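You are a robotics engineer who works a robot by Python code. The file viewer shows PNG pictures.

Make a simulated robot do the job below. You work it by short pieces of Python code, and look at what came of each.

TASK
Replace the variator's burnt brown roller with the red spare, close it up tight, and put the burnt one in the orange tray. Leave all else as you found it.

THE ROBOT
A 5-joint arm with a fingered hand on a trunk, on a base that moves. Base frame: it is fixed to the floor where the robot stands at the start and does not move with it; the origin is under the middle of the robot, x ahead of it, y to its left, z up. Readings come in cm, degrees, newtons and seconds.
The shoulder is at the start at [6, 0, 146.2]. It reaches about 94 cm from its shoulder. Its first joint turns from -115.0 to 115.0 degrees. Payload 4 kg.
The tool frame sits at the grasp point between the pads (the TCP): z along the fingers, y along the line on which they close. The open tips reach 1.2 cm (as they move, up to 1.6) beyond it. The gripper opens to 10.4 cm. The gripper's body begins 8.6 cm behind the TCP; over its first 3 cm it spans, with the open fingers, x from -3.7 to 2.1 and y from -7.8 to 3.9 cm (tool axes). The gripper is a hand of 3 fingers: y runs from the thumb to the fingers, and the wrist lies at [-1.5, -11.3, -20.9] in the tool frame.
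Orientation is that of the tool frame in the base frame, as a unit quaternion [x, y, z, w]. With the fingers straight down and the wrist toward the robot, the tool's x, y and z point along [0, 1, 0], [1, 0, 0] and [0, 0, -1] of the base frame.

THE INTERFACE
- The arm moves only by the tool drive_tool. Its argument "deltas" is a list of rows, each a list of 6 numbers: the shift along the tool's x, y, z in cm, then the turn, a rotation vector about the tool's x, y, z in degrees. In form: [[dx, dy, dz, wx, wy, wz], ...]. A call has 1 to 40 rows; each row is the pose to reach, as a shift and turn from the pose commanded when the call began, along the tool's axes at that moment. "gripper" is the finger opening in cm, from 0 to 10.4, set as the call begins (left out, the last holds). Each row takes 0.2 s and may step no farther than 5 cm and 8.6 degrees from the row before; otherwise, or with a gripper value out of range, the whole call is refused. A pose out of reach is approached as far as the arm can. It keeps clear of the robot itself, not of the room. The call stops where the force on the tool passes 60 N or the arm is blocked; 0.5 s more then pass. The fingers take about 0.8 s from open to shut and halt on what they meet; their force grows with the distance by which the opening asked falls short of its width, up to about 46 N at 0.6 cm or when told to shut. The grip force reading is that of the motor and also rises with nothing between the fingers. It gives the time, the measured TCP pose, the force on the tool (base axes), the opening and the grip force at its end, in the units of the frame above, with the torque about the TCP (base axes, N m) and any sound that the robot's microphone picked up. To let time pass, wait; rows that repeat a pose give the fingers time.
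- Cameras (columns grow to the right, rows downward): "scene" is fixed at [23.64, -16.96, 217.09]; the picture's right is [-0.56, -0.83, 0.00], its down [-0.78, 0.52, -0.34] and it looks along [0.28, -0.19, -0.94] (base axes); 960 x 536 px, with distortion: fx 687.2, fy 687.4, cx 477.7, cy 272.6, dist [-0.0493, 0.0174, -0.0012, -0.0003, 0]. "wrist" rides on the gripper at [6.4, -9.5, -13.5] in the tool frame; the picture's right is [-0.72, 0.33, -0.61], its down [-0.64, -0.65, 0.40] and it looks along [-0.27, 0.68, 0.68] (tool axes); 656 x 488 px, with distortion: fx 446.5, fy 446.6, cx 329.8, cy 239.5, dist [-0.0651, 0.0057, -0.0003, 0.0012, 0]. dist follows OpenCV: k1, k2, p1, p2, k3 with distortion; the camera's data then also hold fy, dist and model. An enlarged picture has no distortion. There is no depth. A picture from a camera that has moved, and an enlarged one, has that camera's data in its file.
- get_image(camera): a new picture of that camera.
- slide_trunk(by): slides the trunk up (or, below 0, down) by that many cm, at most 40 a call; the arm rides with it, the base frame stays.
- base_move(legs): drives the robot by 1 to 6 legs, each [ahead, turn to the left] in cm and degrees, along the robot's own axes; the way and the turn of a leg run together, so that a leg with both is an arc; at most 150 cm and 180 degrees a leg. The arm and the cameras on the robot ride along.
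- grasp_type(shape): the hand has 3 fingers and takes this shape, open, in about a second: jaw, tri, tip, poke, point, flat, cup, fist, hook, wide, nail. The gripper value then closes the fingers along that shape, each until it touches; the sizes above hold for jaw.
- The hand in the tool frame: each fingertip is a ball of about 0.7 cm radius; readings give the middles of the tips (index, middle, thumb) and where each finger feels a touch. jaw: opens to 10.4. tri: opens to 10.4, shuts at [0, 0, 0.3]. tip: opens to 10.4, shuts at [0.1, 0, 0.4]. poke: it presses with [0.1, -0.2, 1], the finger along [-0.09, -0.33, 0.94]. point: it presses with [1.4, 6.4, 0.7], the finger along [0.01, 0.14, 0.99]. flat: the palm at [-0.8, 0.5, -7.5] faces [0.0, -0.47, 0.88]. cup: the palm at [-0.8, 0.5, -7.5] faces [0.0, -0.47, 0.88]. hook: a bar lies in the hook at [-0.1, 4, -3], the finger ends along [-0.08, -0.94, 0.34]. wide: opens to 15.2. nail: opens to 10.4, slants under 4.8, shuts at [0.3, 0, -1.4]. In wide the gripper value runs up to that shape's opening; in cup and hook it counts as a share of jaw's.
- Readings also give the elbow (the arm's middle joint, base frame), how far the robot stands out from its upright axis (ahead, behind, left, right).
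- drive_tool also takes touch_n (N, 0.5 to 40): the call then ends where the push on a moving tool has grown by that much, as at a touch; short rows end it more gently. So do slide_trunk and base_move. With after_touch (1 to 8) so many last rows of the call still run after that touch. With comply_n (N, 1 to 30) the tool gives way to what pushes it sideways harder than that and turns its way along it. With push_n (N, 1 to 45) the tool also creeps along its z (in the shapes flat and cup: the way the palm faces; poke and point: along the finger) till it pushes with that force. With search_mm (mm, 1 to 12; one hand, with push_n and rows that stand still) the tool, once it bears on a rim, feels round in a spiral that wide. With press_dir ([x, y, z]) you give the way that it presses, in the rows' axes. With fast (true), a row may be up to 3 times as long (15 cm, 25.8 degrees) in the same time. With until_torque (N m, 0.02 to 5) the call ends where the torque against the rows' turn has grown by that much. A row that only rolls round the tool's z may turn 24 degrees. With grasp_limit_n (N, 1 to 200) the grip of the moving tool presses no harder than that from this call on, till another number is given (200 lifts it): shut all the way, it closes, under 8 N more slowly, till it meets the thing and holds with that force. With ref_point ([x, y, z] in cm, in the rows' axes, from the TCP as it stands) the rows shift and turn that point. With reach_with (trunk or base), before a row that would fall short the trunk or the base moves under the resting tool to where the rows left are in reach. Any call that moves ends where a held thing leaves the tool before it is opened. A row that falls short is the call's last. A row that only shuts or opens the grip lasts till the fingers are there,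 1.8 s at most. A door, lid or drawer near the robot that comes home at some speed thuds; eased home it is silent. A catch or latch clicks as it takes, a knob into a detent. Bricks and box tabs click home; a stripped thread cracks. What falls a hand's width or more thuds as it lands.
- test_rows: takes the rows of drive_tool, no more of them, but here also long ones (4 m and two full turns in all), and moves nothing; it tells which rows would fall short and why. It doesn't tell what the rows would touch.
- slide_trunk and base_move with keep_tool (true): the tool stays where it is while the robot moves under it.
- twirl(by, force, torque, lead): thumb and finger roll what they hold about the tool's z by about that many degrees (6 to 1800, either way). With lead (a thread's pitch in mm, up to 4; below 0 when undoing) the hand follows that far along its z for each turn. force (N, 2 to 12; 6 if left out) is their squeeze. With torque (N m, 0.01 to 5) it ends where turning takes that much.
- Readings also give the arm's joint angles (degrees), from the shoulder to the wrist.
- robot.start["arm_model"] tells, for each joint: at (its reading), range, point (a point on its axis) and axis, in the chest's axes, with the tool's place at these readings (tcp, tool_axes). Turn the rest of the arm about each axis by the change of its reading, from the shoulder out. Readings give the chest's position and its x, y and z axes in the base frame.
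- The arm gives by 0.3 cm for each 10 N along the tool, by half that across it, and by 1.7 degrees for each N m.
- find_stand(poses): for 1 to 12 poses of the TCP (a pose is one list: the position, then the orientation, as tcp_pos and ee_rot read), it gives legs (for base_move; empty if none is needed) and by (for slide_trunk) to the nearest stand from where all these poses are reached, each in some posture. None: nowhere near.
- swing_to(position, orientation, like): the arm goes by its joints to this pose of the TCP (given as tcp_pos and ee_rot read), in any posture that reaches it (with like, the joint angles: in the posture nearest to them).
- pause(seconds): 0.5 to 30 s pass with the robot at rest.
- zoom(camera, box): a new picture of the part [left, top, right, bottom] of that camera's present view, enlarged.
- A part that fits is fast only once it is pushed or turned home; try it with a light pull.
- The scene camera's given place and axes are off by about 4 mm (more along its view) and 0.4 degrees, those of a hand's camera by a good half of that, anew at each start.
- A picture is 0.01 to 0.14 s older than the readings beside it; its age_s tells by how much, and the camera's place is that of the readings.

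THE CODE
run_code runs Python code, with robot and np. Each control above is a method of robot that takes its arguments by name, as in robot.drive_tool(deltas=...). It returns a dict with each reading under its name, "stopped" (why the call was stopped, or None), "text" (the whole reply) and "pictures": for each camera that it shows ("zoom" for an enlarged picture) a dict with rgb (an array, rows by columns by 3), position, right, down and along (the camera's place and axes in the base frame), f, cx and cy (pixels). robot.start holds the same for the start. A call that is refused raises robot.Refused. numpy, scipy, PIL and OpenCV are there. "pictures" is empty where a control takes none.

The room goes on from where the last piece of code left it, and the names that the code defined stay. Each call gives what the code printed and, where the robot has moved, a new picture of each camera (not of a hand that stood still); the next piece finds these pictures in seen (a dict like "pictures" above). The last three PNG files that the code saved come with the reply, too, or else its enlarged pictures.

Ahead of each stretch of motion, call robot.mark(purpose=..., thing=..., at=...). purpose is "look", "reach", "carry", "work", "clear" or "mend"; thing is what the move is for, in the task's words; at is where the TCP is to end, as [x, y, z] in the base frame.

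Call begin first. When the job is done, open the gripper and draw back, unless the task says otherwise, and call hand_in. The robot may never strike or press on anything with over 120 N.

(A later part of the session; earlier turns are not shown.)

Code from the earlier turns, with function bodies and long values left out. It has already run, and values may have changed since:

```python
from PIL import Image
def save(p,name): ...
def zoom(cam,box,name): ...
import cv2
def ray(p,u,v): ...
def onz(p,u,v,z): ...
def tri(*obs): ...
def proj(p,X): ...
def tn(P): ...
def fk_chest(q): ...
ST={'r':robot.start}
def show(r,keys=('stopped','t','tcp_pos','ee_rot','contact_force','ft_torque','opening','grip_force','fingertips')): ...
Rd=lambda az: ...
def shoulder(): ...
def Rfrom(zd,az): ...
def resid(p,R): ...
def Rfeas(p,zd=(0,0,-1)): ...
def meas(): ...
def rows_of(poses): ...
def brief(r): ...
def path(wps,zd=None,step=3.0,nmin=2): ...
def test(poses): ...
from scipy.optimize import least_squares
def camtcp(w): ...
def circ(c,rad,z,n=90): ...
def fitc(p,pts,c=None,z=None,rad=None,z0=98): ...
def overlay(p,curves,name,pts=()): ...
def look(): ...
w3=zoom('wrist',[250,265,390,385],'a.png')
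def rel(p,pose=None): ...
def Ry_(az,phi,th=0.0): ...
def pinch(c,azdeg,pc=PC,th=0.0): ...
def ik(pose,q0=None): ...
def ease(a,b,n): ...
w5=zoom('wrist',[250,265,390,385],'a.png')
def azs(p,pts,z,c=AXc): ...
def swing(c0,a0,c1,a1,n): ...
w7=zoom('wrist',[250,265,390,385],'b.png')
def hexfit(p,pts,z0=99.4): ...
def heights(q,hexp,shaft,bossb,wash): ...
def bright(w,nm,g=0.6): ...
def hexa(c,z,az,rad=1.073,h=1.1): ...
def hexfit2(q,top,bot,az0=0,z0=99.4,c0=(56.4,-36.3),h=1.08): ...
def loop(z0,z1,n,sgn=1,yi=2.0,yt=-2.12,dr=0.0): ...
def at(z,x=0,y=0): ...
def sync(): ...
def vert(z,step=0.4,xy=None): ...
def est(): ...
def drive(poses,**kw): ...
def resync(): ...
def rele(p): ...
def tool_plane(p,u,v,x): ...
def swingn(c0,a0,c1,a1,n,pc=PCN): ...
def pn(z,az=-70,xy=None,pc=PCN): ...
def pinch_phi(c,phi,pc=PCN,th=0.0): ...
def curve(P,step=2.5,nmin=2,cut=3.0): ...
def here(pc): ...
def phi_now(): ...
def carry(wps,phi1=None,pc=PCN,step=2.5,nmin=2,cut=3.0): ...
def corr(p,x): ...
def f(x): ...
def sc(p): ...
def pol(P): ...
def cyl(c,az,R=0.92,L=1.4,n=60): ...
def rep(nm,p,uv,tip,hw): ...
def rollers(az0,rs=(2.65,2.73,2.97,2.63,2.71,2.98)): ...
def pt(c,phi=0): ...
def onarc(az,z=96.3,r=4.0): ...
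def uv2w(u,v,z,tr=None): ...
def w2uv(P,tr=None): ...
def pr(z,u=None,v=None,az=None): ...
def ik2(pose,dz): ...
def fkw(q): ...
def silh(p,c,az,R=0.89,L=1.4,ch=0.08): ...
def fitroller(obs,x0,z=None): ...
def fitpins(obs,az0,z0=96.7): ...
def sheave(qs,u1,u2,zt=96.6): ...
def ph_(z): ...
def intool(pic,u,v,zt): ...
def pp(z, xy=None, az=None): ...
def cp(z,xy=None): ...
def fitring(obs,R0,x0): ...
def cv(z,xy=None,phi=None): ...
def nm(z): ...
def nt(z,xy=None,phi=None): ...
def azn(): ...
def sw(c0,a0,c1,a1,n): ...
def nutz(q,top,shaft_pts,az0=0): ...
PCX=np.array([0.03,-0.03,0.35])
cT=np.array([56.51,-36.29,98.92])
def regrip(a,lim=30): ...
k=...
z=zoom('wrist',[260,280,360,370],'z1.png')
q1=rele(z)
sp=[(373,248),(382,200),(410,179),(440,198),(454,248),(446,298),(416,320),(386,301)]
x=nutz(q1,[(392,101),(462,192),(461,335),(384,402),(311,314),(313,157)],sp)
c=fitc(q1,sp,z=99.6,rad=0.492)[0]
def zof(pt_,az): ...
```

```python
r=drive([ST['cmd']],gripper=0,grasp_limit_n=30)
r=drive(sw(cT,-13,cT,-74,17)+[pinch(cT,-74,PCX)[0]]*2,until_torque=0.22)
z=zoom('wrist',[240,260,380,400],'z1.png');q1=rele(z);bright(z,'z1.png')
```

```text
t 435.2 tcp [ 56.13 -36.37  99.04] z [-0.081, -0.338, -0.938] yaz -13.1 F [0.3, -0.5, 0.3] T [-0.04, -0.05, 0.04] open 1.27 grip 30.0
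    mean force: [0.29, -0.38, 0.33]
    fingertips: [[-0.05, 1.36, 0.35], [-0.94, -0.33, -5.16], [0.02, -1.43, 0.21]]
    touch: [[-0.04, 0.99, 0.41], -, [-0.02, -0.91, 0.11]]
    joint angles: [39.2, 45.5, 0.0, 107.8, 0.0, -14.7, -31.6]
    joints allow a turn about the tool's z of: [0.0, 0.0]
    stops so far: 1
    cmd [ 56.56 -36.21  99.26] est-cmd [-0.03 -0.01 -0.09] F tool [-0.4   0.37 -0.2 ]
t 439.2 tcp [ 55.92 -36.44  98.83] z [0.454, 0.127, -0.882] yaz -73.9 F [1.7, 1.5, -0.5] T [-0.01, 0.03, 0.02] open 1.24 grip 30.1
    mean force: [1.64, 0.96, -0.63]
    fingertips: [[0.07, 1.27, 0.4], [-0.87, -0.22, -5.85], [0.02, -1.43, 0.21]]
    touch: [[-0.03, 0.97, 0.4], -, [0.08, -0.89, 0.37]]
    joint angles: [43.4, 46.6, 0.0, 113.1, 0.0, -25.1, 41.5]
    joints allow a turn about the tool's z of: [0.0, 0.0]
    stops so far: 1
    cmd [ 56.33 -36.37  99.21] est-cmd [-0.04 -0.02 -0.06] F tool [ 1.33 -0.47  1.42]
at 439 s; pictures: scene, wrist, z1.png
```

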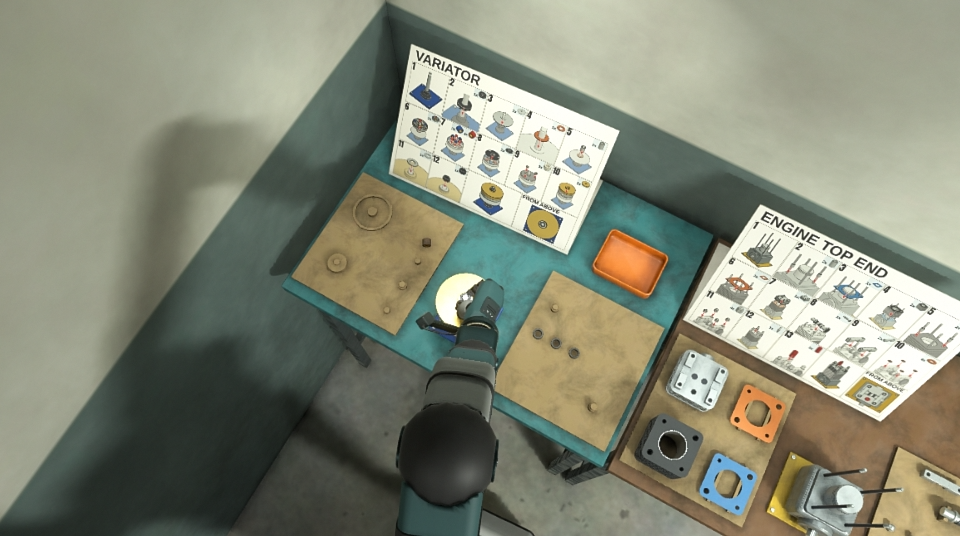

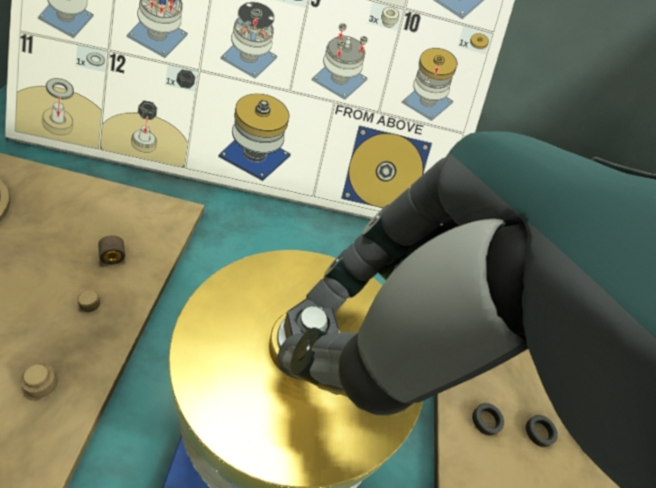

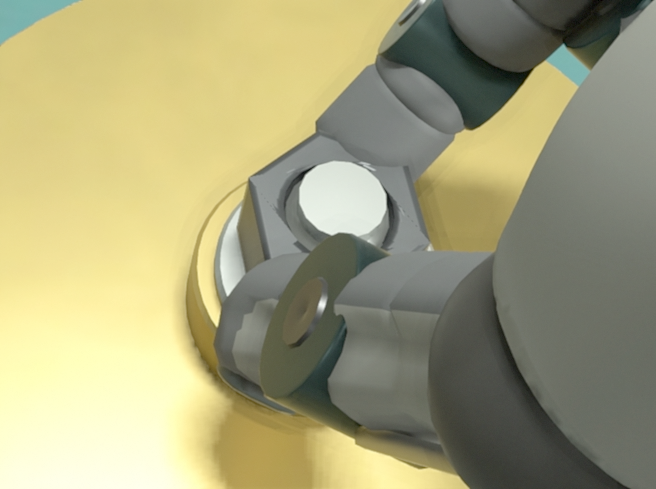

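```python
zlast=z;qlast=q1
import os,glob,time
for k,v in list(globals().items()):
    if isinstance(v,dict) and 'rgb' in v: print(k,np.array(v['rgb']).shape,np.round(v['position'],1),round(v['f']),end=' | ')
print()
for f in sorted(glob.glob('*.png'),key=os.path.getmtime): print(f,int(time.time()-os.path.getmtime(f)),end=' | ')
print(os.getcwd())
```

```text
z1 (538, 960, 3) [ 23.6 -17.  217.1] 1632 | z2 (489, 656, 3) [ 53.1 -25.4 112.6] 2706 | z3 (489, 656, 3) [ 51.6 -27.  111.3] 2159 | z (489, 656, 3) [ 52.7 -27.5 113.8] 1538 | S0 (536, 960, 3) [ 23.6 -17.  217.1] 687 | W0 (488, 656, 3) [ 19.   -9.7 109.9] 446 | zR (538, 960, 3) [ 23.6 -17.  217.1] 1594 | wz (489, 656, 3) [ 19.   -9.7 109.9] 990 | wz2 (489, 656, 3) [ 19.   -9.7 109.9] 1472 | za (489, 656, 3) [ 51.5 -28.6 109.9] 2688 | zb (489, 656, 3) [ 51.5 -28.6 109.9] 2620 | zc (538, 960, 3) [ 23.6 -17.  217.1] 10550 | zd (538, 960, 3) [ 23.6 -17.  217.1] 1356 | S1 (536, 960, 3) [ 23.6 -17.  217.1] 687 | W1 (488, 656, 3) [ 23.3  -9.3 109.9] 446 | ze (489, 656, 3) [ 23.3  -9.3 109.9] 857 | zf (489, 656, 3) [ 23.3  -9.3 109.9] 1070 | zg (538, 960, 3) [ 23.6 -17.  217.1] 7871 | zh (538, 960, 3) [ 23.6 -17.  217.1] 4028 | W2 (488, 656, 3) [ 52.8 -24.6 118. ] 446 | w2a (489, 656, 3) [ 52.8 -24.6 118. ] 1260 | w2b (489, 656, 3) [ 52.8 -24.6 118. ] 2662 | w2c (489, 656, 3) [ 52.8 -24.6 118. ] 2088 | w (488, 656, 3) [ 51.6 -27.  111.3] 446 | W3 (488, 656, 3) [ 53.  -25.3 112.8] 446 | w3 (489, 656, 3) [ 53.  -25.3 112.8] 1799 | q (489, 656, 3) [ 53.4 -25.4 110.7] 820 | w4 (489, 656, 3) [ 53.1 -25.3 112.8] 1799 | W5 (488, 656, 3) [ 49.2 -23.8 110.2] 446 | w5 (489, 656, 3) [ 49.2 -23.8 110.2] 1799 | w6 (489, 656, 3) [ 52.5 -27.6 113.9] 1799 | W7 (488, 656, 3) [ 52.5 -27.7 113.8] 446 | w7 (489, 656, 3) [ 52.5 -27.7 113.8] 1799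 | W8 (488, 656, 3) [ 53.7 -25.8 112.8] 446 | w8 (489, 656, 3) [ 53.7 -25.8 112.8] 1799 | w8b (489, 656, 3) [ 53.7 -25.8 112.8] 2694 | W9 (488, 656, 3) [ 51.4 -24.5 111.2] 446 | w9 (489, 656, 3) [ 51.4 -24.5 111.2] 2153 | W10 (488, 656, 3) [ 48.8 -23.5 108.6] 446 | w10 (489, 656, 3) [ 48.8 -23.5 108.6] 2153 | w11 (489, 656, 3) [ 53.  -25.3 112.8] 2153 | a1 (489, 656, 3) [ 52.7 -24.9 112.8] 2157 | a2 (489, 656, 3) [ 53.1 -23.4 112.8] 1547 | a3 (489, 656, 3) [ 53.8 -25.8 112.8] 2153 | w12 (489, 656, 3) [ 53.  -25.3 112.9] 2153 | w13 (489, 656, 3) [ 53.  -25.3 113.1] 2153 | w14 (489, 656, 3) [ 53.2 -25.3 113.3] 2153 | w15 (489, 656, 3) [ 53.2 -25.3 113.3] 2153 | w16 (489, 656, 3) [ 53.1 -25.3 113.4] 2153 | W17 (488, 656, 3) [ 64.4 -13.7 102.6] 446 | w17 (489, 656, 3) [ 64.4 -13.7 102.6] 2153 | W18 (488, 656, 3) [ 64.4 -13.6 100.6] 446 | w18 (489, 656, 3) [ 64.4 -13.6 100.6] 2153 | s18 (538, 960, 3) [ 23.6 -17.  217.1] 10550 | w19 (489, 656, 3) [ 64.5 -13.7 102.1] 1787 | W20 (488, 656, 3) [ 53.2 -25.3 115.9] 446 | w20 (489, 656, 3) [ 53.2 -25.3 116. ] 842 | w20b (489, 656, 3) [ 53.2 -25.3 116. ] 2372 | W21 (488, 656, 3) [ 53.2 -25.3 109.8] 446 | W22 (488, 656, 3) [ 53.4 -25.3 110.1] 446 | w22 (489, 656, 3) [ 53.3 -25.2 110. ] 1804 | w23 (489, 656, 3) [ 53.3 -25.2 111. ] 1804 | W23 (488, 656, 3) [ 52.7 -24.6 111. ] 446 | W24 (488, 656, 3) [ 53.1 -25.1 109.7] 446 | w24 (489, 656, 3) [ 53.3 -25.2 109.8] 1804 | W25 (488, 656, 3) [ 52.9 -25.1 112.9] 446 | w25 (489, 656, 3) [ 53.2 -25.3 112.9] 1269 | W26 (488, 656, 3) [ 53.  -25.2 110.3] 446 | w26 (489, 656, 3) [ 53.1 -25.4 110.4] 1443 | W27 (488, 656, 3) [ 53.  -25.1 111.5] 446 | w27 (489, 656, 3) [ 53.2 -25.3 111.7] 1436 | w28 (489, 656, 3) [ 53.2 -25.3 111.6] 1436 | w29 (489, 656, 3) [ 53.2 -25.3 112.7] 1436 | W30 (488, 656, 3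) [ 53.2 -25.3 112.9] 446 | w30 (489, 656, 3) [ 53.2 -25.3 112.9] 2268 | w31 (489, 656, 3) [ 53.6 -25.4 110.3] 1270 | W32 (488, 656, 3) [ 53.4 -25.3 112.4] 446 | W33 (488, 656, 3) [ 53.5 -25.1 109.3] 446 | W34 (488, 656, 3) [ 53.4 -25.3 109.5] 446 | W35 (488, 656, 3) [ 53.9 -25.8 111.2] 446 | W36 (488, 656, 3) [ 53.8 -25.6 109.9] 446 | w36 (489, 656, 3) [ 53.8 -25.6 109.9] 664 | W37 (488, 656, 3) [ 53.4 -25.  109.9] 446 | W38 (488, 656, 3) [ 53.1 -24.9 111. ] 446 | W39 (488, 656, 3) [ 53.2 -25.2 112.8] 446 | w40 (489, 656, 3) [ 54.  -27.1 113.2] 1269 | w41 (489, 656, 3) [ 54.  -27.2 111.4] 1269 | w42 (489, 656, 3) [ 54.  -27.1 111.3] 1269 | w43 (489, 656, 3) [ 54.  -27.  112.1] 1269 | w44 (489, 656, 3) [ 54.  -27.3 113.5] 1269 | w45 (489, 656, 3) [ 54.1 -27.2 111.3] 1269 | w46 (489, 656, 3) [ 54.  -27.2 111.3] 1269 | w47 (489, 656, 3) [ 54.  -27.2 112.2] 1269 | w48 (489, 656, 3) [ 53.9 -27.2 113.4] 1269 | w49 (489, 656, 3) [ 54.  -27.2 114.9] 1269 | w50 (489, 656, 3) [ 39.3 -48.4 103.7] 1269 | s50 (538, 960, 3) [ 23.6 -17.  217.1] 4616 | w51 (489, 656, 3) [ 39.4 -48.4 102.1] 1269 | s51 (538, 960, 3) [ 23.6 -17.  217.1] 5861 | w52 (489, 656, 3) [ 39.3 -48.4 103.8] 1269 | W52 (488, 656, 3) [ 39.3 -48.4 103.8] 446 | W53 (488, 656, 3) [ 53.9 -27.  114.6] 446 | w53 (489, 656, 3) [ 53.9 -27.  114.6] 819 | s53 (538, 960, 3) [ 23.6 -17.  217.1] 5652 | sn (538, 960, 3) [ 23.6 -17.  217.1] 10550 | w53b (489, 656, 3) [ 53.9 -27.  114.6] 1955 | S (538, 960, 3) [ 23.8 -16.9 217.5] 5861 | w54 (489, 656, 3) [ 53.2 -25.2 112.3] 972 | w55 (489, 656, 3) [ 53.2 -25.2 110.5] 972 | w56 (489, 656, 3) [ 53.4 -25.2 110.4] 972 | w57 (489, 656, 3) [ 53.3 -25.3 111.1] 972 | w58 (489, 656, 3) [ 53.2 -25.2 113.6] 972 | W58 (488, 656, 3) [ 53.2 -25.2 113.6] 446 | w58b (489, 656, 3) [ 53.2 -25.2 113.6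] 811 | w59 (489, 656, 3) [ 38.4 -30.  103.3] 972 | w60 (489, 656, 3) [ 38.4 -30.  100.9] 972 | s60 (538, 960, 3) [ 23.8 -16.9 217.5] 5861 | W61 (488, 656, 3) [ 38.5 -30.1 103.9] 446 | w61 (489, 656, 3) [ 38.5 -30.1 103.9] 851 | s61 (538, 960, 3) [ 23.8 -16.9 217.5] 10550 | s61b (538, 960, 3) [ 23.8 -16.9 217.5] 5861 | W62 (488, 656, 3) [ 51.8 -28.5 112.5] 446 | w62 (489, 656, 3) [ 51.8 -28.5 112.5] 853 | W63 (488, 656, 3) [ 53.7 -29.2 110.2] 446 | w63 (489, 656, 3) [ 53.7 -29.2 110.2] 856 | W64 (488, 656, 3) [ 51.9 -26.9 111.2] 446 | w64 (489, 656, 3) [ 51.9 -26.9 111.2] 1263 | w64c (489, 656, 3) [ 51.9 -26.9 111.2] 924 | w65 (489, 656, 3) [ 52.  -26.9 110. ] 1536 | w66 (489, 656, 3) [ 52.  -27.  108.7] 1536 | w67 (489, 656, 3) [ 51.9 -26.9 108.5] 1536 | w68 (489, 656, 3) [ 51.9 -26.9 110.3] 1536 | ZA (538, 960, 3) [ 23.8 -16.9 217.5] 8191 | w2ce (489, 656, 3) [ 52.8 -24.6 118. ] 2088 | SZ3 (538, 960, 3) [ 23.8 -16.9 217.5] 2102 | w69 (489, 656, 3) [ 69.8 -27.9 120.5] 1536 | W70 (488, 656, 3) [ 69.8 -27.9 102.8] 446 | w70 (489, 656, 3) [ 69.8 -27.9 102.8] 1284 | w71 (489, 656, 3) [ 69.7 -27.8 101.2] 1536 | w72 (489, 656, 3) [ 69.6 -27.8 103. ] 1419 | w73 (489, 656, 3) [ 69.6 -27.8 103. ] 1419 | w74 (489, 656, 3) [ 76.3 -26.  103.2] 1431 | w75 (489, 656, 3) [ 76.3 -26.  101.3] 1431 | w76 (489, 656, 3) [ 76.2 -25.9 101.3] 1431 | w77 (489, 656, 3) [ 76.2 -25.9 103.6] 1431 | w78 (489, 656, 3) [ 62.8 -18.6  93.6] 1431 | w79 (489, 656, 3) [ 62.9 -18.7  92.3] 1431 | s79 (538, 960, 3) [ 23.8 -16.9 217.5] 7385 | w80 (489, 656, 3) [ 62.9 -18.8  94.1] 1644 | s80 (538, 960, 3) [ 23.8 -16.9 217.5] 10550 | w81 (489, 656, 3) [ 69.  -21.9 103.5] 1653 | w82 (489, 656, 3) [ 69.  -21.8 101.8] 1653 | s (536, 960, 3) [ 23.6 -17.  217.1] 687 | q2 (538, 960, 3) [ 23.8 -16.9 217.5] 5244 | q3 (489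, 656, 3) [ 51.8 -26.9 111.3] 2159 | zs (538, 960, 3) [ 23.6 -17.  217.1] 5430 | qa (489, 656, 3) [ 51.8 -28.6 110.1] 2688 | qb (489, 656, 3) [ 51.8 -28.6 110.1] 2620 | qs (538, 960, 3) [ 23.8 -16.9 217.5] 5430 | qn (489, 656, 3) [ 38.3 -30.2 101. ] 974 | qt (489, 656, 3) [  6.4  -9.5 -13.5] 820 | qq (489, 656, 3) [ 53.3 -25.4 112.9] 2703 | q0 (489, 656, 3) [ 64.6 -13.7 105.5] 1328 | q1 (489, 656, 3) [ 53.  -27.4 114. ] 1538 | q2_ (489, 656, 3) [ 53.7 -27.3 111.3] 2166 | zlast (489, 656, 3) [ 52.7 -27.5 113.8] 1538 | qlast (489, 656, 3) [ 53.  -27.4 114. ] 1538 | 
poster.png 5174 | var.png 5172 | left.png 5171 | p1.png 5159 | p2.png 5158 | p3.png 5156 | p4.png 5154 | p5.png 5152 | right.png 5151 | w1.png 5114 | w2.png 5113 | d.png 4922 | e.png 4921 | f.png 4919 | g.png 4898 | h.png 4896 | a.png 1575 | b.png 1573 | c.png 1572 | w.png 1511 | s.png 1501 | z3.png 517 | z2.png 225 | z1.png 16 | /workdir/runs/start0
at 439 s; pictures: none, as the robot has not moved
```

```python
bright(w3,'a.png');bright(w7,'b.png');bright(w5,'c.png')
```

```text
at 439 s; pictures: a.png, b.png, c.png
```

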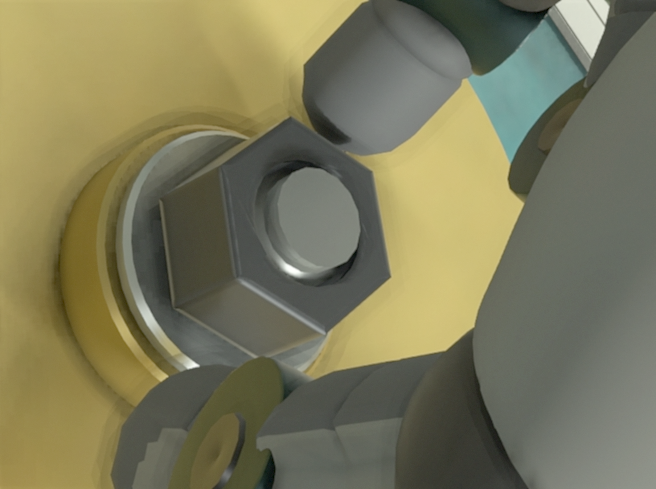

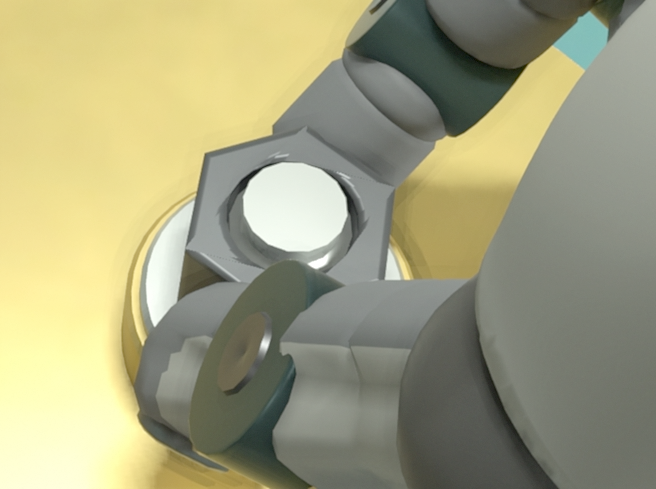

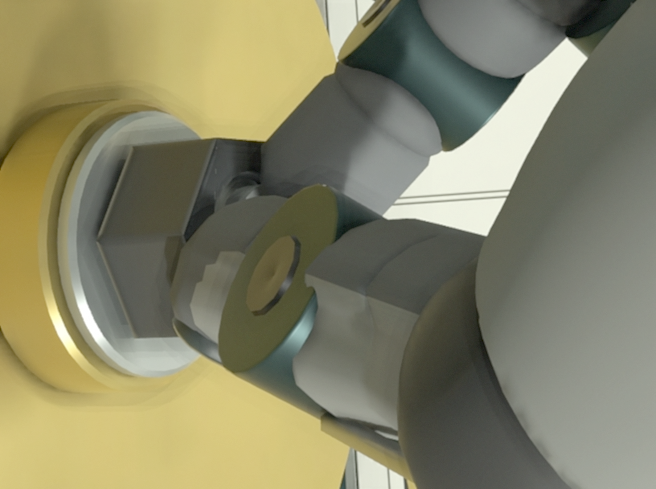

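```python
def shift(p,d=(0.36,0.06,0.2)): q=dict(p);q['position']=np.array(p['position'])+np.array(d);return q
nutz(shift(w3),[(290,117),(373,172),(391,277),(327,332),(237,279),(222,166)],[(276,208),(286,178),(312,167),(342,182),(360,217),(354,251),(330,270),(298,259)])
nutz(shift(w7),[(305,127),(205,152),(187,250),(396,187)],[(243,205),(252,178),(285,162),(325,172),(348,205),(338,238),(300,252),(262,240)])
nutz(qlast,[(319,132),(250,178),(408,166),(432,247),(268,262)],[(299,198),(306,173),(334,160),(366,169),(387,201),(382,225),(309,223)])
```

```text
shaft [ 56.73 -36.44] e 0.035 nut top z 99.42 corner az -3.1 err 1.6
shaft [ 56.66 -36.44] e 0.018 nut top z 99.41 corner az -2.6 err 2.4
shaft [ 56.41 -36.34] e 0.032 nut top z 99.33 corner az 18.8 err 3.5
at 439 s; pictures: none, as the robot has not moved
```

```python
r=drive([ST['cmd']],gripper=2.7)
r=drive(sw(here(PCX),azn(),cT,-13,14))
z=zoom('wrist',[260,280,360,370],'z1.png');q1=rele(z);bright(z,'z1.png');zside2=z;qside2=q1
z2=zoom('wrist',[262,295,312,345],'z2.png');bright(z2,'z2.png',0.5)
```

```text
t 440.5 tcp [ 55.91 -36.44  98.84] z [0.454, 0.129, -0.882] yaz -73.9 F [-0.1, -0.1, 0.0] T [-0.03, 0.0, 0.0] open 2.83 grip 0.0
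    mean force: [0.91, -0.02, -0.02]
    fingertips: [[0.02, 2.11, 0.39], [-0.92, -0.39, -5.14], [-0.01, -2.22, 0.21]]
    joint angles: [43.4, 46.6, 0.0, 113.0, 0.0, -24.9, 41.5]
    joints allow a turn about the tool's z of: [0.0, 0.0]
    stops so far: 1
    cmd [ 56.33 -36.37  99.21] est-cmd [-0.02 -0.04 -0.05] F tool [0.76 0.27 0.43]
t 443.7 tcp [ 56.02 -36.27  99.2 ] z [-0.083, -0.335, -0.938] yaz -13.0 F [-0.1, 0.5, 0.3] T [-0.02, 0.01, -0.03] open 2.82 grip 0.1
    fingertips: [[0.02, 2.11, 0.39], [-0.9, -0.34, -4.7], [-0.01, -2.22, 0.21]]
    joint angles: [39.3, 45.4, 0.0, 107.7, 0.0, -14.4, -31.7]
    joints allow a turn about the tool's z of: [0.0, 0.0]
    stops so far: 1
    cmd [ 56.56 -36.21  99.26] est-cmd [-0.07 -0.12  0.01] F tool [ 0.33 -0.21 -0.44]
at 444 s; pictures: scene, wrist, z1.png, z2.png
```

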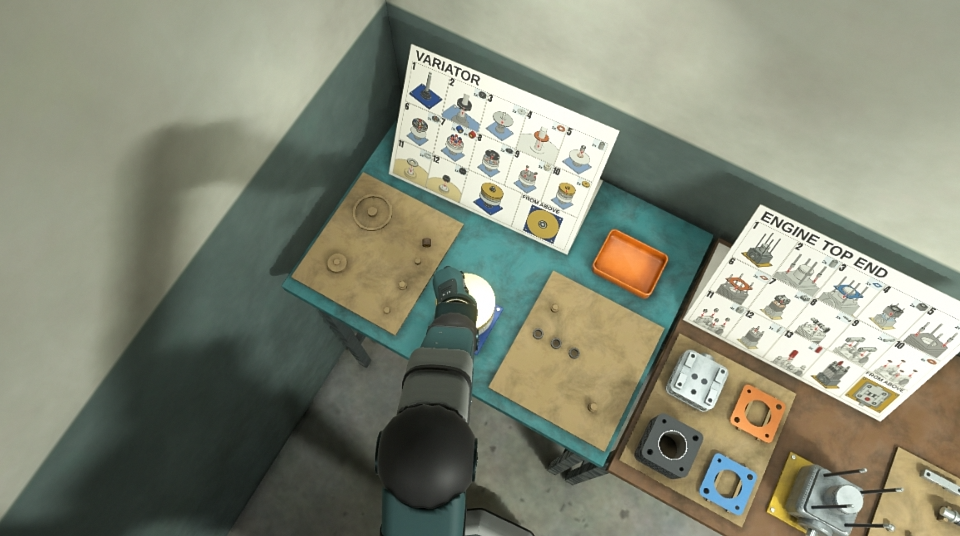

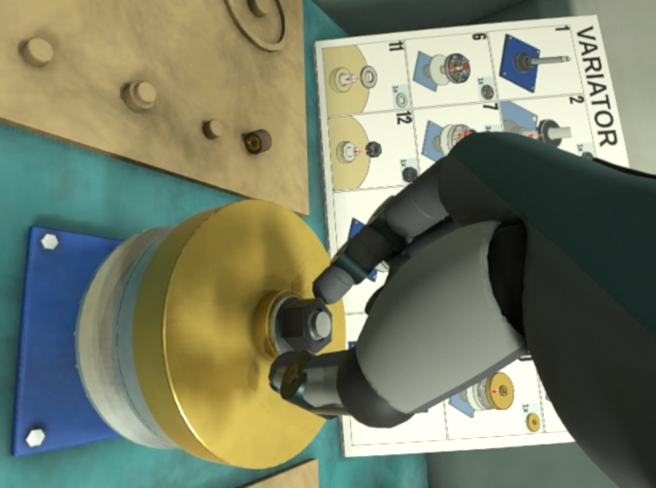

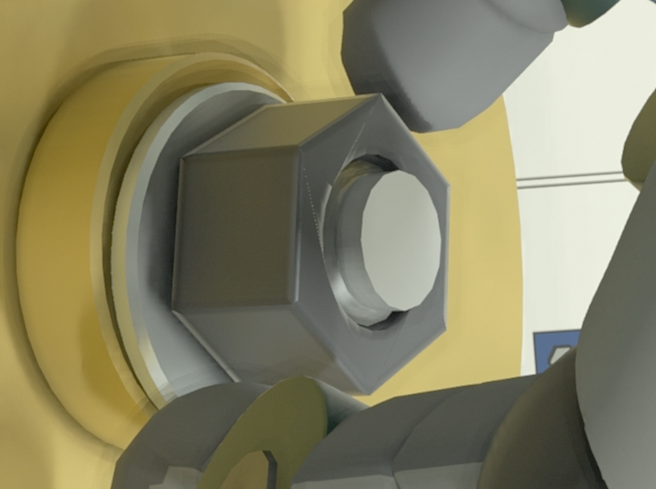

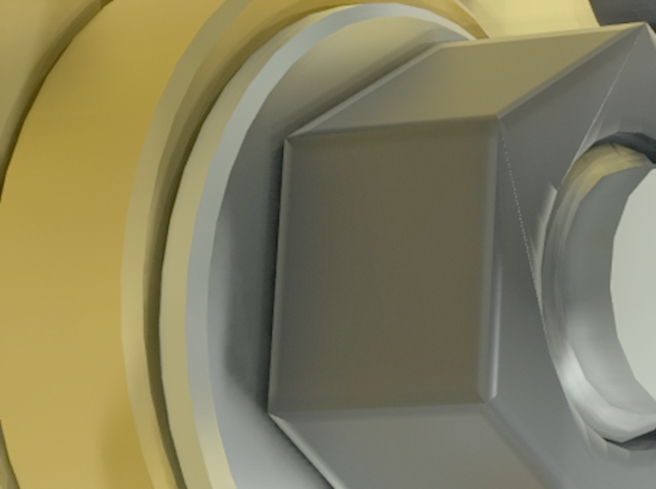

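```python
r=drive([ST['cmd']],gripper=0,grasp_limit_n=30)
r=drive(sw(cT,-13,cT,-74,17)+[pinch(cT,-74,PCX)[0]]*2,until_torque=0.22)
print(r['text'])
z=zoom('wrist',[240,260,380,400],'z1.png');q1=rele(z);bright(z,'z1.png');zlast2=z
```

```text
t 444.8 tcp [ 56.09 -36.37  99.01] z [-0.083, -0.335, -0.939] yaz -13.1 F [1.6, -1.3, -0.4] T [-0.02, -0.08, 0.0] open 1.54 grip 29.6
    mean force: [0.72, -0.29, -0.21]
    fingertips: [[0.14, 1.31, 0.46], [-0.89, -0.47, -4.92], [-0.01, -1.38, 0.25]]
    touch: [[0.04, 1.0, 0.39], -, [0.04, -0.89, 0.19]]
    joint angles: [39.3, 45.4, 0.0, 107.7, 0.0, -14.3, -31.7]
    joints allow a turn about the tool's z of: [0.0, 0.0]
    stops so far: 1
    cmd [ 56.56 -36.21  99.26] est-cmd [-0.1  -0.1  -0.02] F tool [-0.04  0.77  0.24]
t 448.8 tcp [ 55.94 -36.58  98.93] z [0.45, 0.13, -0.883] yaz -74.0 F [1.8, 0.0, 1.3] T [0.01, 0.03, 0.03] open 1.23 grip 29.7
    mean force: [0.57, -0.33, -0.16]
    fingertips: [[0.14, 1.31, 0.46], [-0.94, -0.31, -5.92], [0.07, -1.46, 0.14]]
    touch: [[-0.01, 0.94, 0.37], -, [0.03, -0.94, 0.29]]
    joint angles: [43.4, 46.6, 0.0, 112.9, 0.0, -24.6, 41.6]
    joints allow a turn about the tool's z of: [0.0, 0.0]
    stops so far: 1
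    cmd [ 56.33 -36.37  99.21] est-cmd [-0.02 -0.03 -0.08] F tool [0.33 0.47 0.36]
t: 448.8
tcp_pos: [55.94, -36.58, 98.93]
ee_rot: [0.961, 0.135, 0.239, -0.034]
contact_force: [1.8, 0.0, 1.3]
mean force: [0.57, -0.33, -0.16]
ft_torque: [0.01, 0.03, 0.03]
opening: 1.23
grip_force: 29.7
shape: tip
fingertips: [[0.14, 1.31, 0.46], [-0.94, -0.31, -5.92], [0.07, -1.46, 0.14]]
touch: [[-0.01, 0.94, 0.37], -, [0.03, -0.94, 0.29]]
joint angles: [43.4, 46.6, 0.0, 112.9, 0.0, -24.6, 41.6]
elbow: [30.38, -18.02, 148.71]
joints allow a turn about the tool's z of: [0.0, 0.0]
trunk travel left (down, up): [-79.4, 19.6]
robot x, y, heading: [3.97, -0.18, 1.4]
stands out: [52.5, 28.6, 32.6, 43.4]
chest position: [3.98, -0.02, 128.22]
chest axes: [[0.9997, 0.0249, -0.0001], [-0.0249, 0.9997, 0.0001], [0.0001, -0.0001, 1.0]]
stops so far: 1
at 449 s; pictures: scene, wrist, z1.png
```

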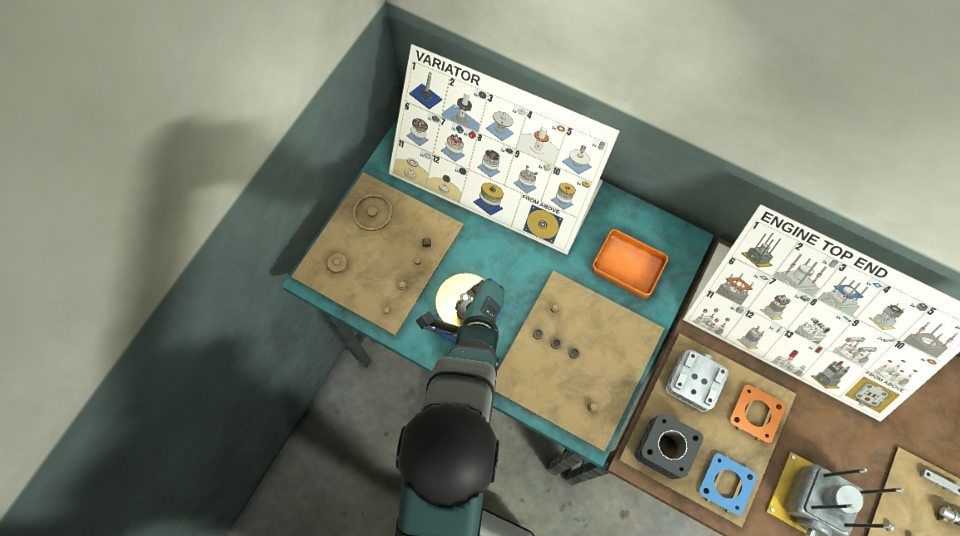

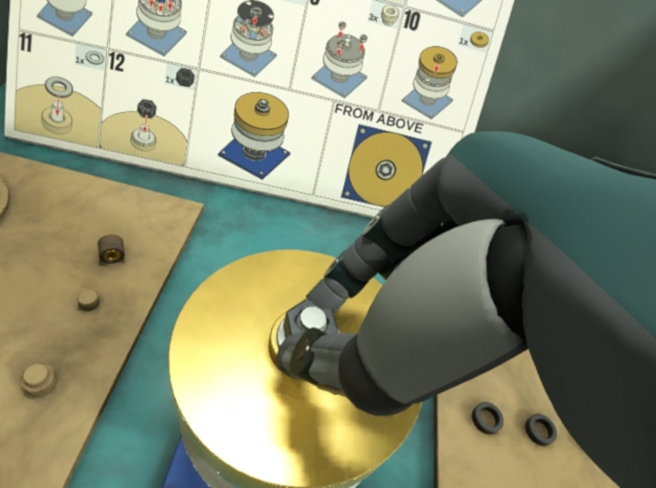

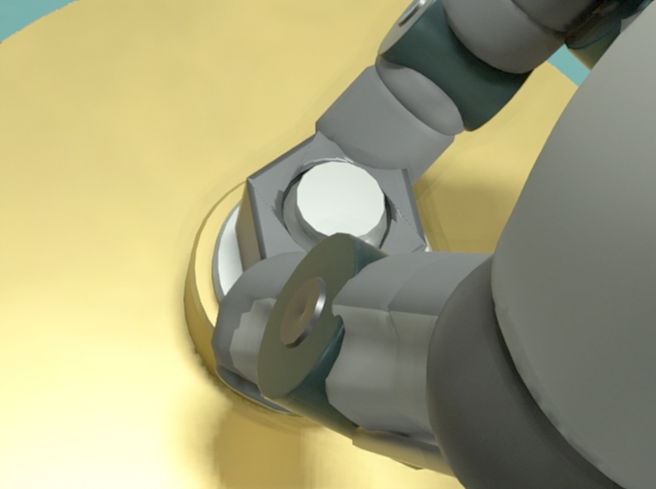

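```python
def gray(p): return cv2.cvtColor(np.array(p['rgb']).astype(np.uint8),cv2.COLOR_RGB2GRAY).astype(np.float32)
def reg(a,b,box,s=10):
    A,B=gray(a),gray(b);x0,y0,x1,y1=box
    def g(I): I=cv2.GaussianBlur(I,(0,0),1.2);return np.hypot(cv2.Sobel(I,cv2.CV_32F,1,0),cv2.Sobel(I,cv2.CV_32F,0,1))
    A,B=g(A),g(B);m=cv2.matchTemplate(B[y0-s:y1+s,x0-s:x1+s],A[y0:y1,x0:x1],cv2.TM_CCOEFF_NORMED);j,i=np.unravel_index(m.argmax(),m.shape)
    def sub(v,k): return k+(0.5*(v[k-1]-v[k+1])/(v[k-1]-2*v[k]+v[k+1]) if 0<k<len(v)-1 else 0)
    return round(sub(m[j],i)-s,2),round(sub(m[:,i],j)-s,2),round(float(m.max()),2)
for nm_,box in (('shaft',(296,158,392,226)),('nutL',(244,150,290,215)),('nutR',(398,160,436,245)),('boss',(183,190,243,290)),('coverfar',(12,12,100,50))):
    print(nm_,reg(zlast,zlast2,box))
print(proj(q1,[56.41,-36.34,99.3])-proj(q1,[56.41,-36.34,99.4]))
```

```text
shaft (np.float64(-2.24), np.float64(0.76), 0.96)
nutL (np.float64(-2.25), np.float64(0.8), 0.96)
nutR (np.float64(-2.12), np.float64(2.58), 0.82)
boss (np.float64(-2.1), np.float64(-0.23), 0.98)
coverfar (np.float64(-5.1), np.float64(0.93), 0.99)
[[-1.57  4.66]]
at 449 s; pictures: none, as the robot has not moved
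```

```python
def big(p,name,box,g=0.6,k=3):
    im=np.array(p['rgb']).astype(float);im=np.clip(255*(im/255)**g,0,255).astype(np.uint8);x0,y0,x1,y1=box
    Image.fromarray(im[y0:y1,x0:x1]).resize(((x1-x0)*k,(y1-y0)*k),Image.BICUBIC).save(name)
big(w3,'a.png',(50,100,400,400));big(w5,'b.png',(0,90,300,400));big(zside2,'c.png',(0,40,460,440),k=2)
```

```text
at 449 s; pictures: a.png, b.png, c.png
```

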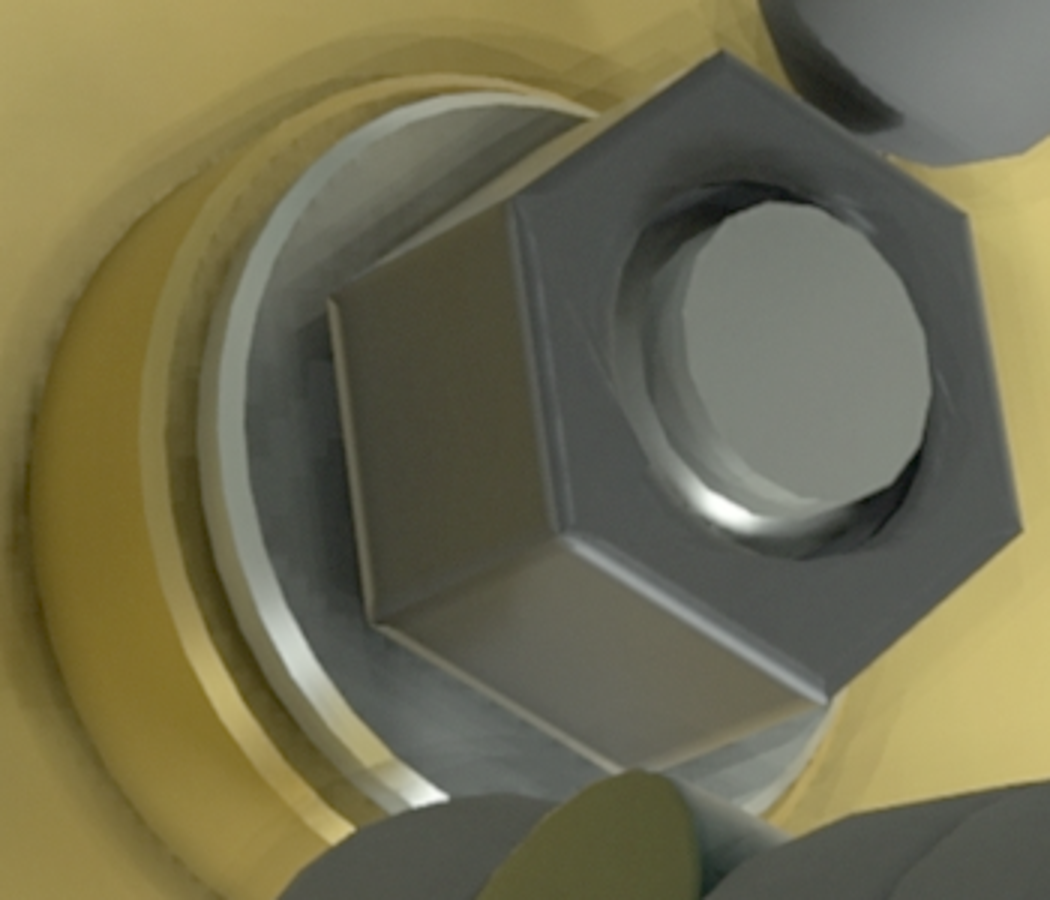

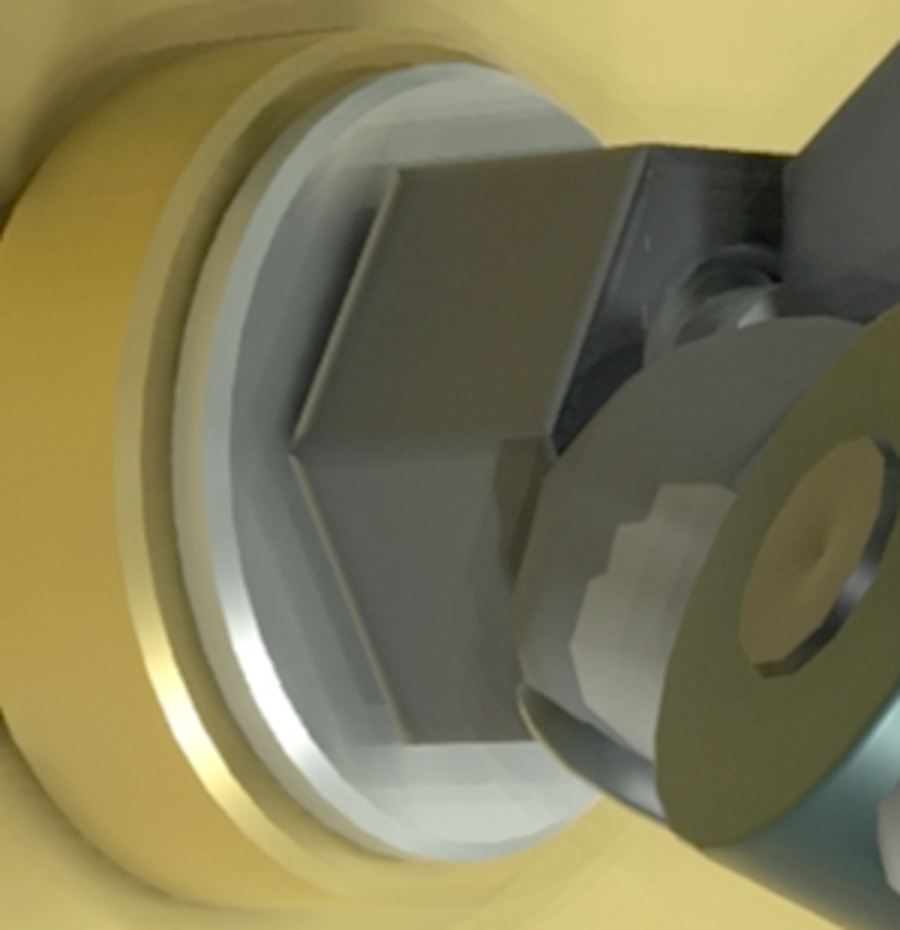

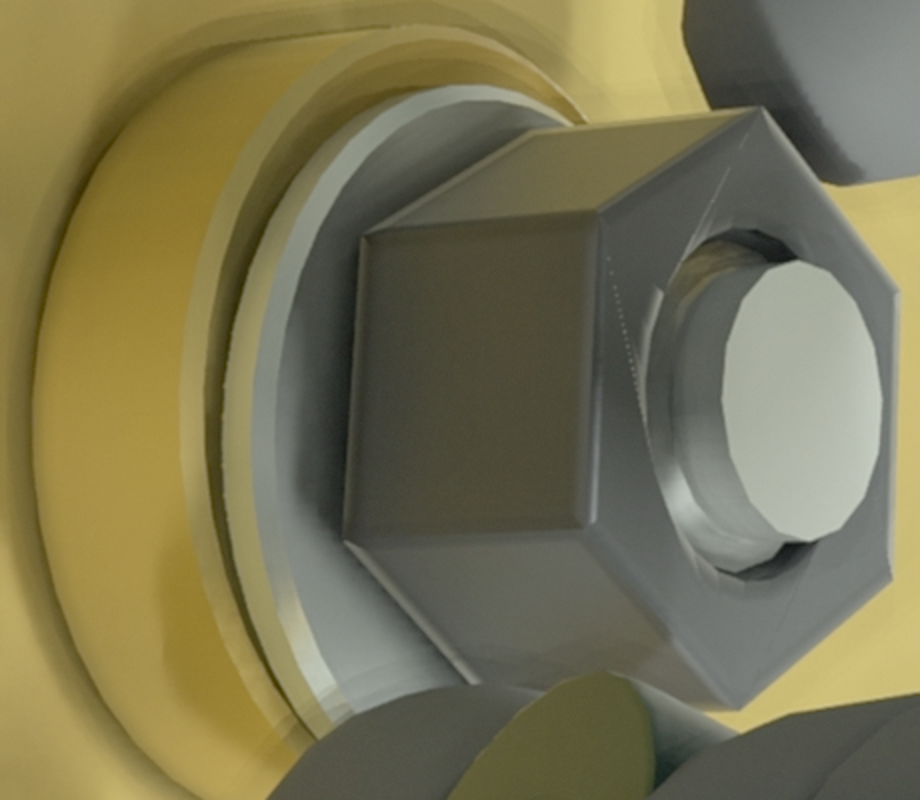

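```python
A=lambda pts:[(50+u/3,100+v/3) for u,v in pts];C=lambda pts:[(u/2,40+v/2) for u,v in pts]
qo=shift(w3);co_=fitc(qo,A([(683,320),(715,232),(780,200),(865,240),(925,340),(922,450),(860,500),(780,495),(715,425)]),z=99.6)
cn_=fitc(qside2,C([(722,400),(740,305),(795,261),(855,300),(882,400),(866,498),(808,542),(748,500)]),z=99.6);print(co_,cn_)
wo_=A([(245,420),(257,300),(300,212),(380,140),(470,107),(560,108),(265,570),(330,680),(420,770)])
wn_=C([(275,420),(287,320),(322,225),(390,135),(470,100),(540,105),(285,560),(325,660)])
bo_=A([(163,420),(180,290),(230,190),(310,118),(430,83),(185,570),(250,705),(345,815)])
bn_=C([(204,420),(213,280),(250,175),(320,85),(420,42),(490,55),(215,560),(260,675)])
for nm_,q_,c_,w_,b_ in (('old',qo,co_[0],wo_,bo_),('new',qside2,cn_[0],wn_,bn_)):
    print(nm_,'washer on axis',fitc(q_,w_,c=c_),'boss on axis',fitc(q_,b_,c=c_))
    for zz in (98.15,98.25,98.35): print('   washer z',zz,fitc(q_,w_,z=zz)[0]-c_,fitc(q_,w_,z=zz)[2:],'boss',fitc(q_,b_,z=zz-0.2)[0]-c_,fitc(q_,b_,z=zz-0.2)[2:])
```

```text
(array([ 56.73, -36.45]), 99.6, 0.503, 0.011) (array([ 56.52, -36.42]), 99.6, 0.501, 0.006)
old washer on axis (array([ 56.73, -36.45]), 98.23, 1.293, 0.027) boss on axis (array([ 56.73, -36.45]), 98.02, 1.466, 0.023)
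   washer z 98.15 [ 0.03 -0.04] (1.282, 0.024) boss [0.05 0.01] (1.425, 0.008)
   washer z 98.25 [0.01 0.04] (1.274, 0.024) boss [0.02 0.08] (1.415, 0.008)
   washer z 98.35 [-0.01  0.11] (1.265, 0.024) boss [0.   0.15] (1.406, 0.008)
new washer on axis (array([ 56.52, -36.42]), 98.15, 1.22, 0.058) boss on axis (array([ 56.52, -36.42]), 97.98, 1.433, 0.027)
   washer z 98.15 [-0.04 -0.12] (1.304, 0.015) boss [ 0.02 -0.02] (1.424, 0.028)
   washer z 98.25 [-0.1  -0.01] (1.293, 0.015) boss [-0.03  0.09] (1.412, 0.028)
   washer z 98.35 [-0.16  0.1 ] (1.282, 0.015) boss [-0.09  0.2 ] (1.4, 0.028)
at 449 s; pictures: none, as the robot has not moved
```

```python
for k in range(2):
    r=regrip(-13)
    r=drive(sw(cT,-13,cT,-74,17)+[pinch(cT,-74,PCX)[0]]*2,until_torque=0.22)
    ft=np.array(r['fingertips'])
    if r['stopped'] or r['ft_torque'][2]>0.08 or abs(ft[0,0]-ft[2,0])>0.35 or 'sound' in r['text']: break
z=zoom('wrist',[240,260,380,400],'z1.png');q1=rele(z);bright(z,'z1.png');print(k)
```

```text
t 450.0 tcp [ 55.94 -36.57  98.91] z [0.45, 0.131, -0.883] yaz -74.1 F [-0.4, 0.6, 0.5] T [0.0, 0.02, 0.0] open 2.85 grip 0.1
    mean force: [0.58, 0.24, 0.49]
    fingertips: [[0.0, 2.1, 0.51], [-0.75, -0.45, -4.91], [0.0, -2.2, 0.31]]
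    joint angles: [43.4, 46.6, 0.0, 112.9, 0.0, -24.6, 41.6]
    joints allow a turn about the tool's z of: [0.0, 0.0]
    stops so far: 1
    cmd [ 56.33 -36.37  99.21] est-cmd [-0.02 -0.03 -0.08] F tool [ 0.78 -0.07 -0.14]
t 453.2 tcp [ 56.09 -36.25  99.04] z [-0.079, -0.34, -0.937] yaz -13.0 F [0.7, -0.2, -0.8] T [-0.01, -0.01, 0.02] open 2.85 grip 0.0
    fingertips: [[0.0, 2.1, 0.51], [-0.83, -0.39, -4.88], [0.0, -2.2, 0.31]]
    joint angles: [39.2, 45.5, 0.0, 107.9, 0.0, -15.0, -31.7]
    joints allow a turn about the tool's z of: [0.0, 0.0]
    stops so far: 1
    cmd [ 56.56 -36.21  99.26] est-cmd [-0.02 -0.03 -0.08] F tool [0.24 0.73 0.76]
t 454.7 tcp [ 56.24 -36.37  98.99] z [-0.08, -0.34, -0.937] yaz -13.1 F [2.3, -1.6, -0.2] T [-0.02, -0.08, 0.02] open 1.3 grip 30.0
    mean force: [0.88, -0.52, -0.08]
    fingertips: [[0.07, 1.28, 0.39], [-0.79, -0.32, -5.1], [-0.03, -1.41, 0.16]]
    touch: [[-0.04, 0.91, 0.39], -, [-0.05, -1.04, 0.28]]
    joint angles: [39.2, 45.6, 0.0, 107.9, 0.0, -15.0, -31.6]
    joints allow a turn about the tool's z of: [0.0, 0.0]
    stops so far: 1
    cmd [ 56.56 -36.21  99.26] est-cmd [-0.05  0.01 -0.18] F tool [-0.26  0.97  0.18]
t 458.7 tcp [ 55.94 -36.52  99.01] z [0.45, 0.131, -0.883] yaz -74.2 F [2.4, -0.7, 0.1] T [-0.05, 0.02, 0.04] open 1.3 grip 30.0
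    mean force: [2.22, -0.72, 0.54]
    fingertips: [[0.07, 1.28, 0.39], [-0.77, -0.27, -5.77], [0.09, -1.44, 0.22]]
    touch: [[-0.01, 0.96, 0.41], -, [0.18, -1.01, 0.13]]
    joint angles: [43.4, 46.6, 0.0, 112.8, 0.0, -24.4, 41.7]
    joints allow a turn about the tool's z of: [0.0, 0.0]
    stops so far: 1
    cmd [ 56.33 -36.37  99.21] est-cmd [ 0.   -0.05 -0.07] F tool [1.96 1.3  0.44]
t 460.0 tcp [ 55.83 -36.45  98.97] z [0.45, 0.131, -0.883] yaz -74.2 F [-0.2, -0.2, -0.6] T [0.03, -0.03, -0.04] open 2.77 grip 0.1
    mean force: [0.53, -0.24, 0.42]
    fingertips: [[0.01, 2.1, 0.4], [-0.91, -0.46, -4.87], [0.07, -2.06, 0.3]]
    joint angles: [43.4, 46.6, 0.0, 112.9, 0.0, -24.3, 41.7]
    joints allow a turn about the tool's z of: [0.0, 0.0]
    stops so far: 1
    cmd [ 56.33 -36.37  99.21] est-cmd [-0.08  0.03 -0.15] F tool [ 0.59  0.38 -0.16]
t 463.3 tcp [ 56.16 -36.37  98.98] z [-0.08, -0.335, -0.939] yaz -13.1 F [0.1, 0.0, 0.6] T [-0.01, 0.02, -0.01] open 2.74 grip 0.0
    fingertips: [[0.01, 2.1, 0.4], [-0.91, -0.41, -4.79], [0.07, -2.06, 0.3]]
    joint angles: [39.3, 45.5, 0.0, 107.7, 0.0, -14.5, -31.7]
    joints allow a turn about the tool's z of: [0.0, 0.0]
    stops so far: 1
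    cmd [ 56.56 -36.21  99.26] est-cmd [-0.08 -0.11 -0.07] F tool [-0.19  0.1  -0.57]
t 464.8 tcp [ 56.18 -36.47  99.08] z [-0.081, -0.336, -0.939] yaz -13.1 F [1.0, -1.7, 0.1] T [-0.02, -0.08, -0.04] open 1.25 grip 30.1
    mean force: [0.33, -0.4, 0.16]
    fingertips: [[0.06, 1.27, 0.38], [-0.96, -0.33, -5.3], [0.04, -1.44, 0.19]]
    touch: [[0.13, 0.96, 0.4], -, [0.12, -0.95, 0.18]]
    joint angles: [39.3, 45.6, 0.0, 107.7, 0.0, -14.6, -31.6]
    joints allow a turn about the tool's z of: [0.0, 0.0]
    stops so far: 1
    cmd [ 56.56 -36.21  99.26] est-cmd [-0.09 -0.1  -0.16] F tool [-0.35  0.41 -0.04]
t 468.8 tcp [ 56.06 -36.43  98.97] z [0.453, 0.132, -0.881] yaz -74.1 F [-1.6, 0.3, -0.6] T [-0.06, 0.01, 0.09] open 1.22 grip 30.1
    mean force: [-1.46, -0.54, 0.33]
    fingertips: [[0.08, 1.41, 0.39], [-0.88, -0.23, -5.9], [0.11, -1.34, 0.19]]
    touch: [[0.03, 0.98, 0.45], -, [0.15, -0.85, 0.27]]
    joint angles: [43.4, 46.8, 0.0, 112.9, 0.0, -24.9, 41.8]
    joints allow a turn about the tool's z of: [0.0, 0.0]
    stops so far: 1
    cmd [ 56.33 -36.37  99.21] est-cmd [-0.02 -0.03 -0.19] F tool [-1.21  0.12 -1.02]
1
at 469 s; pictures: scene, wrist, z1.png
```

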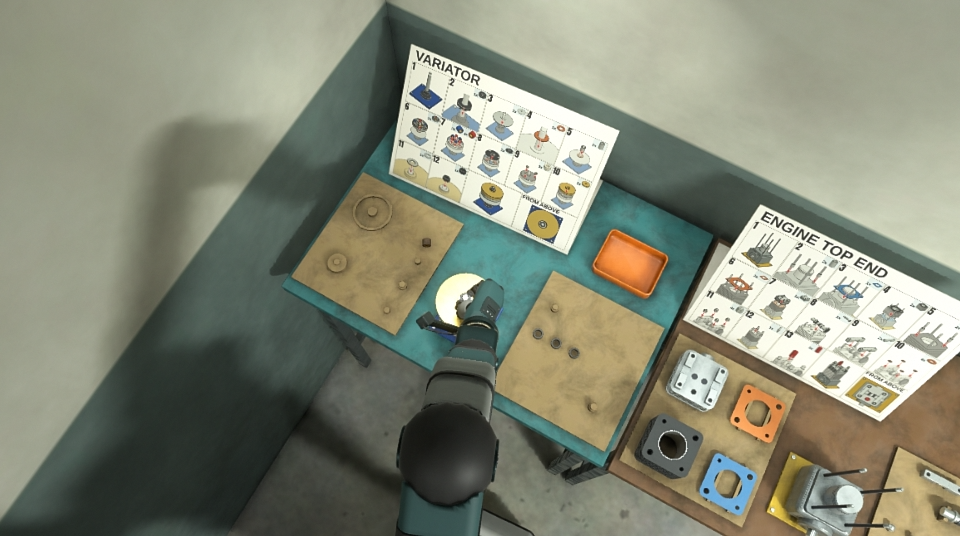

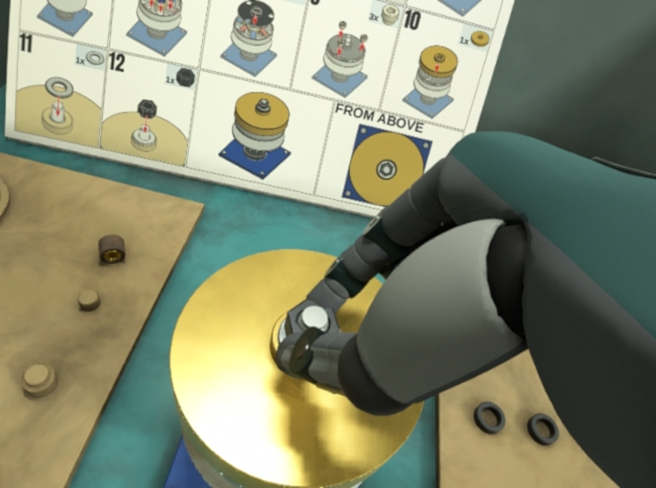

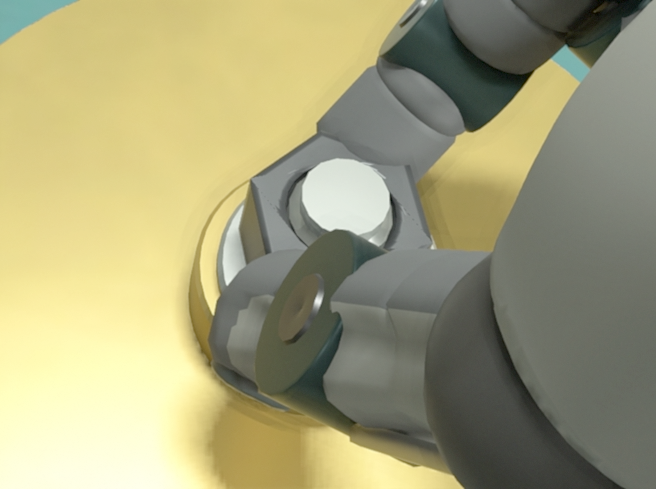

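```python
for nm_,box in (('shaft',(296,158,392,226)),('nutL',(244,150,290,215)),('nutR',(398,160,436,245)),('boss',(183,190,243,290)),('coverfar',(12,12,100,50))):
    print(nm_,reg(zlast2,z,box))
zlast3=z
T=[]
for k in range(3):
    r=robot.pause(seconds=0.5);T.append(r['ft_torque'])
ST['r']=r;print(T)
```

```text
shaft (np.float64(5.45), np.float64(-3.31), 0.93)
nutL (np.float64(3.88), np.float64(-0.2), 0.94)
nutR (np.float64(4.57), np.float64(-2.96), 0.89)
boss (np.float64(4.78), np.float64(-2.18), 0.85)
coverfar (np.int64(10), np.float64(-4.84), 0.98)
[[-0.08, 0.04, 0.05], [-0.07, 0.01, 0.08], [-0.07, 0.01, 0.06]]
at 470 s; pictures: scene, wrist
```

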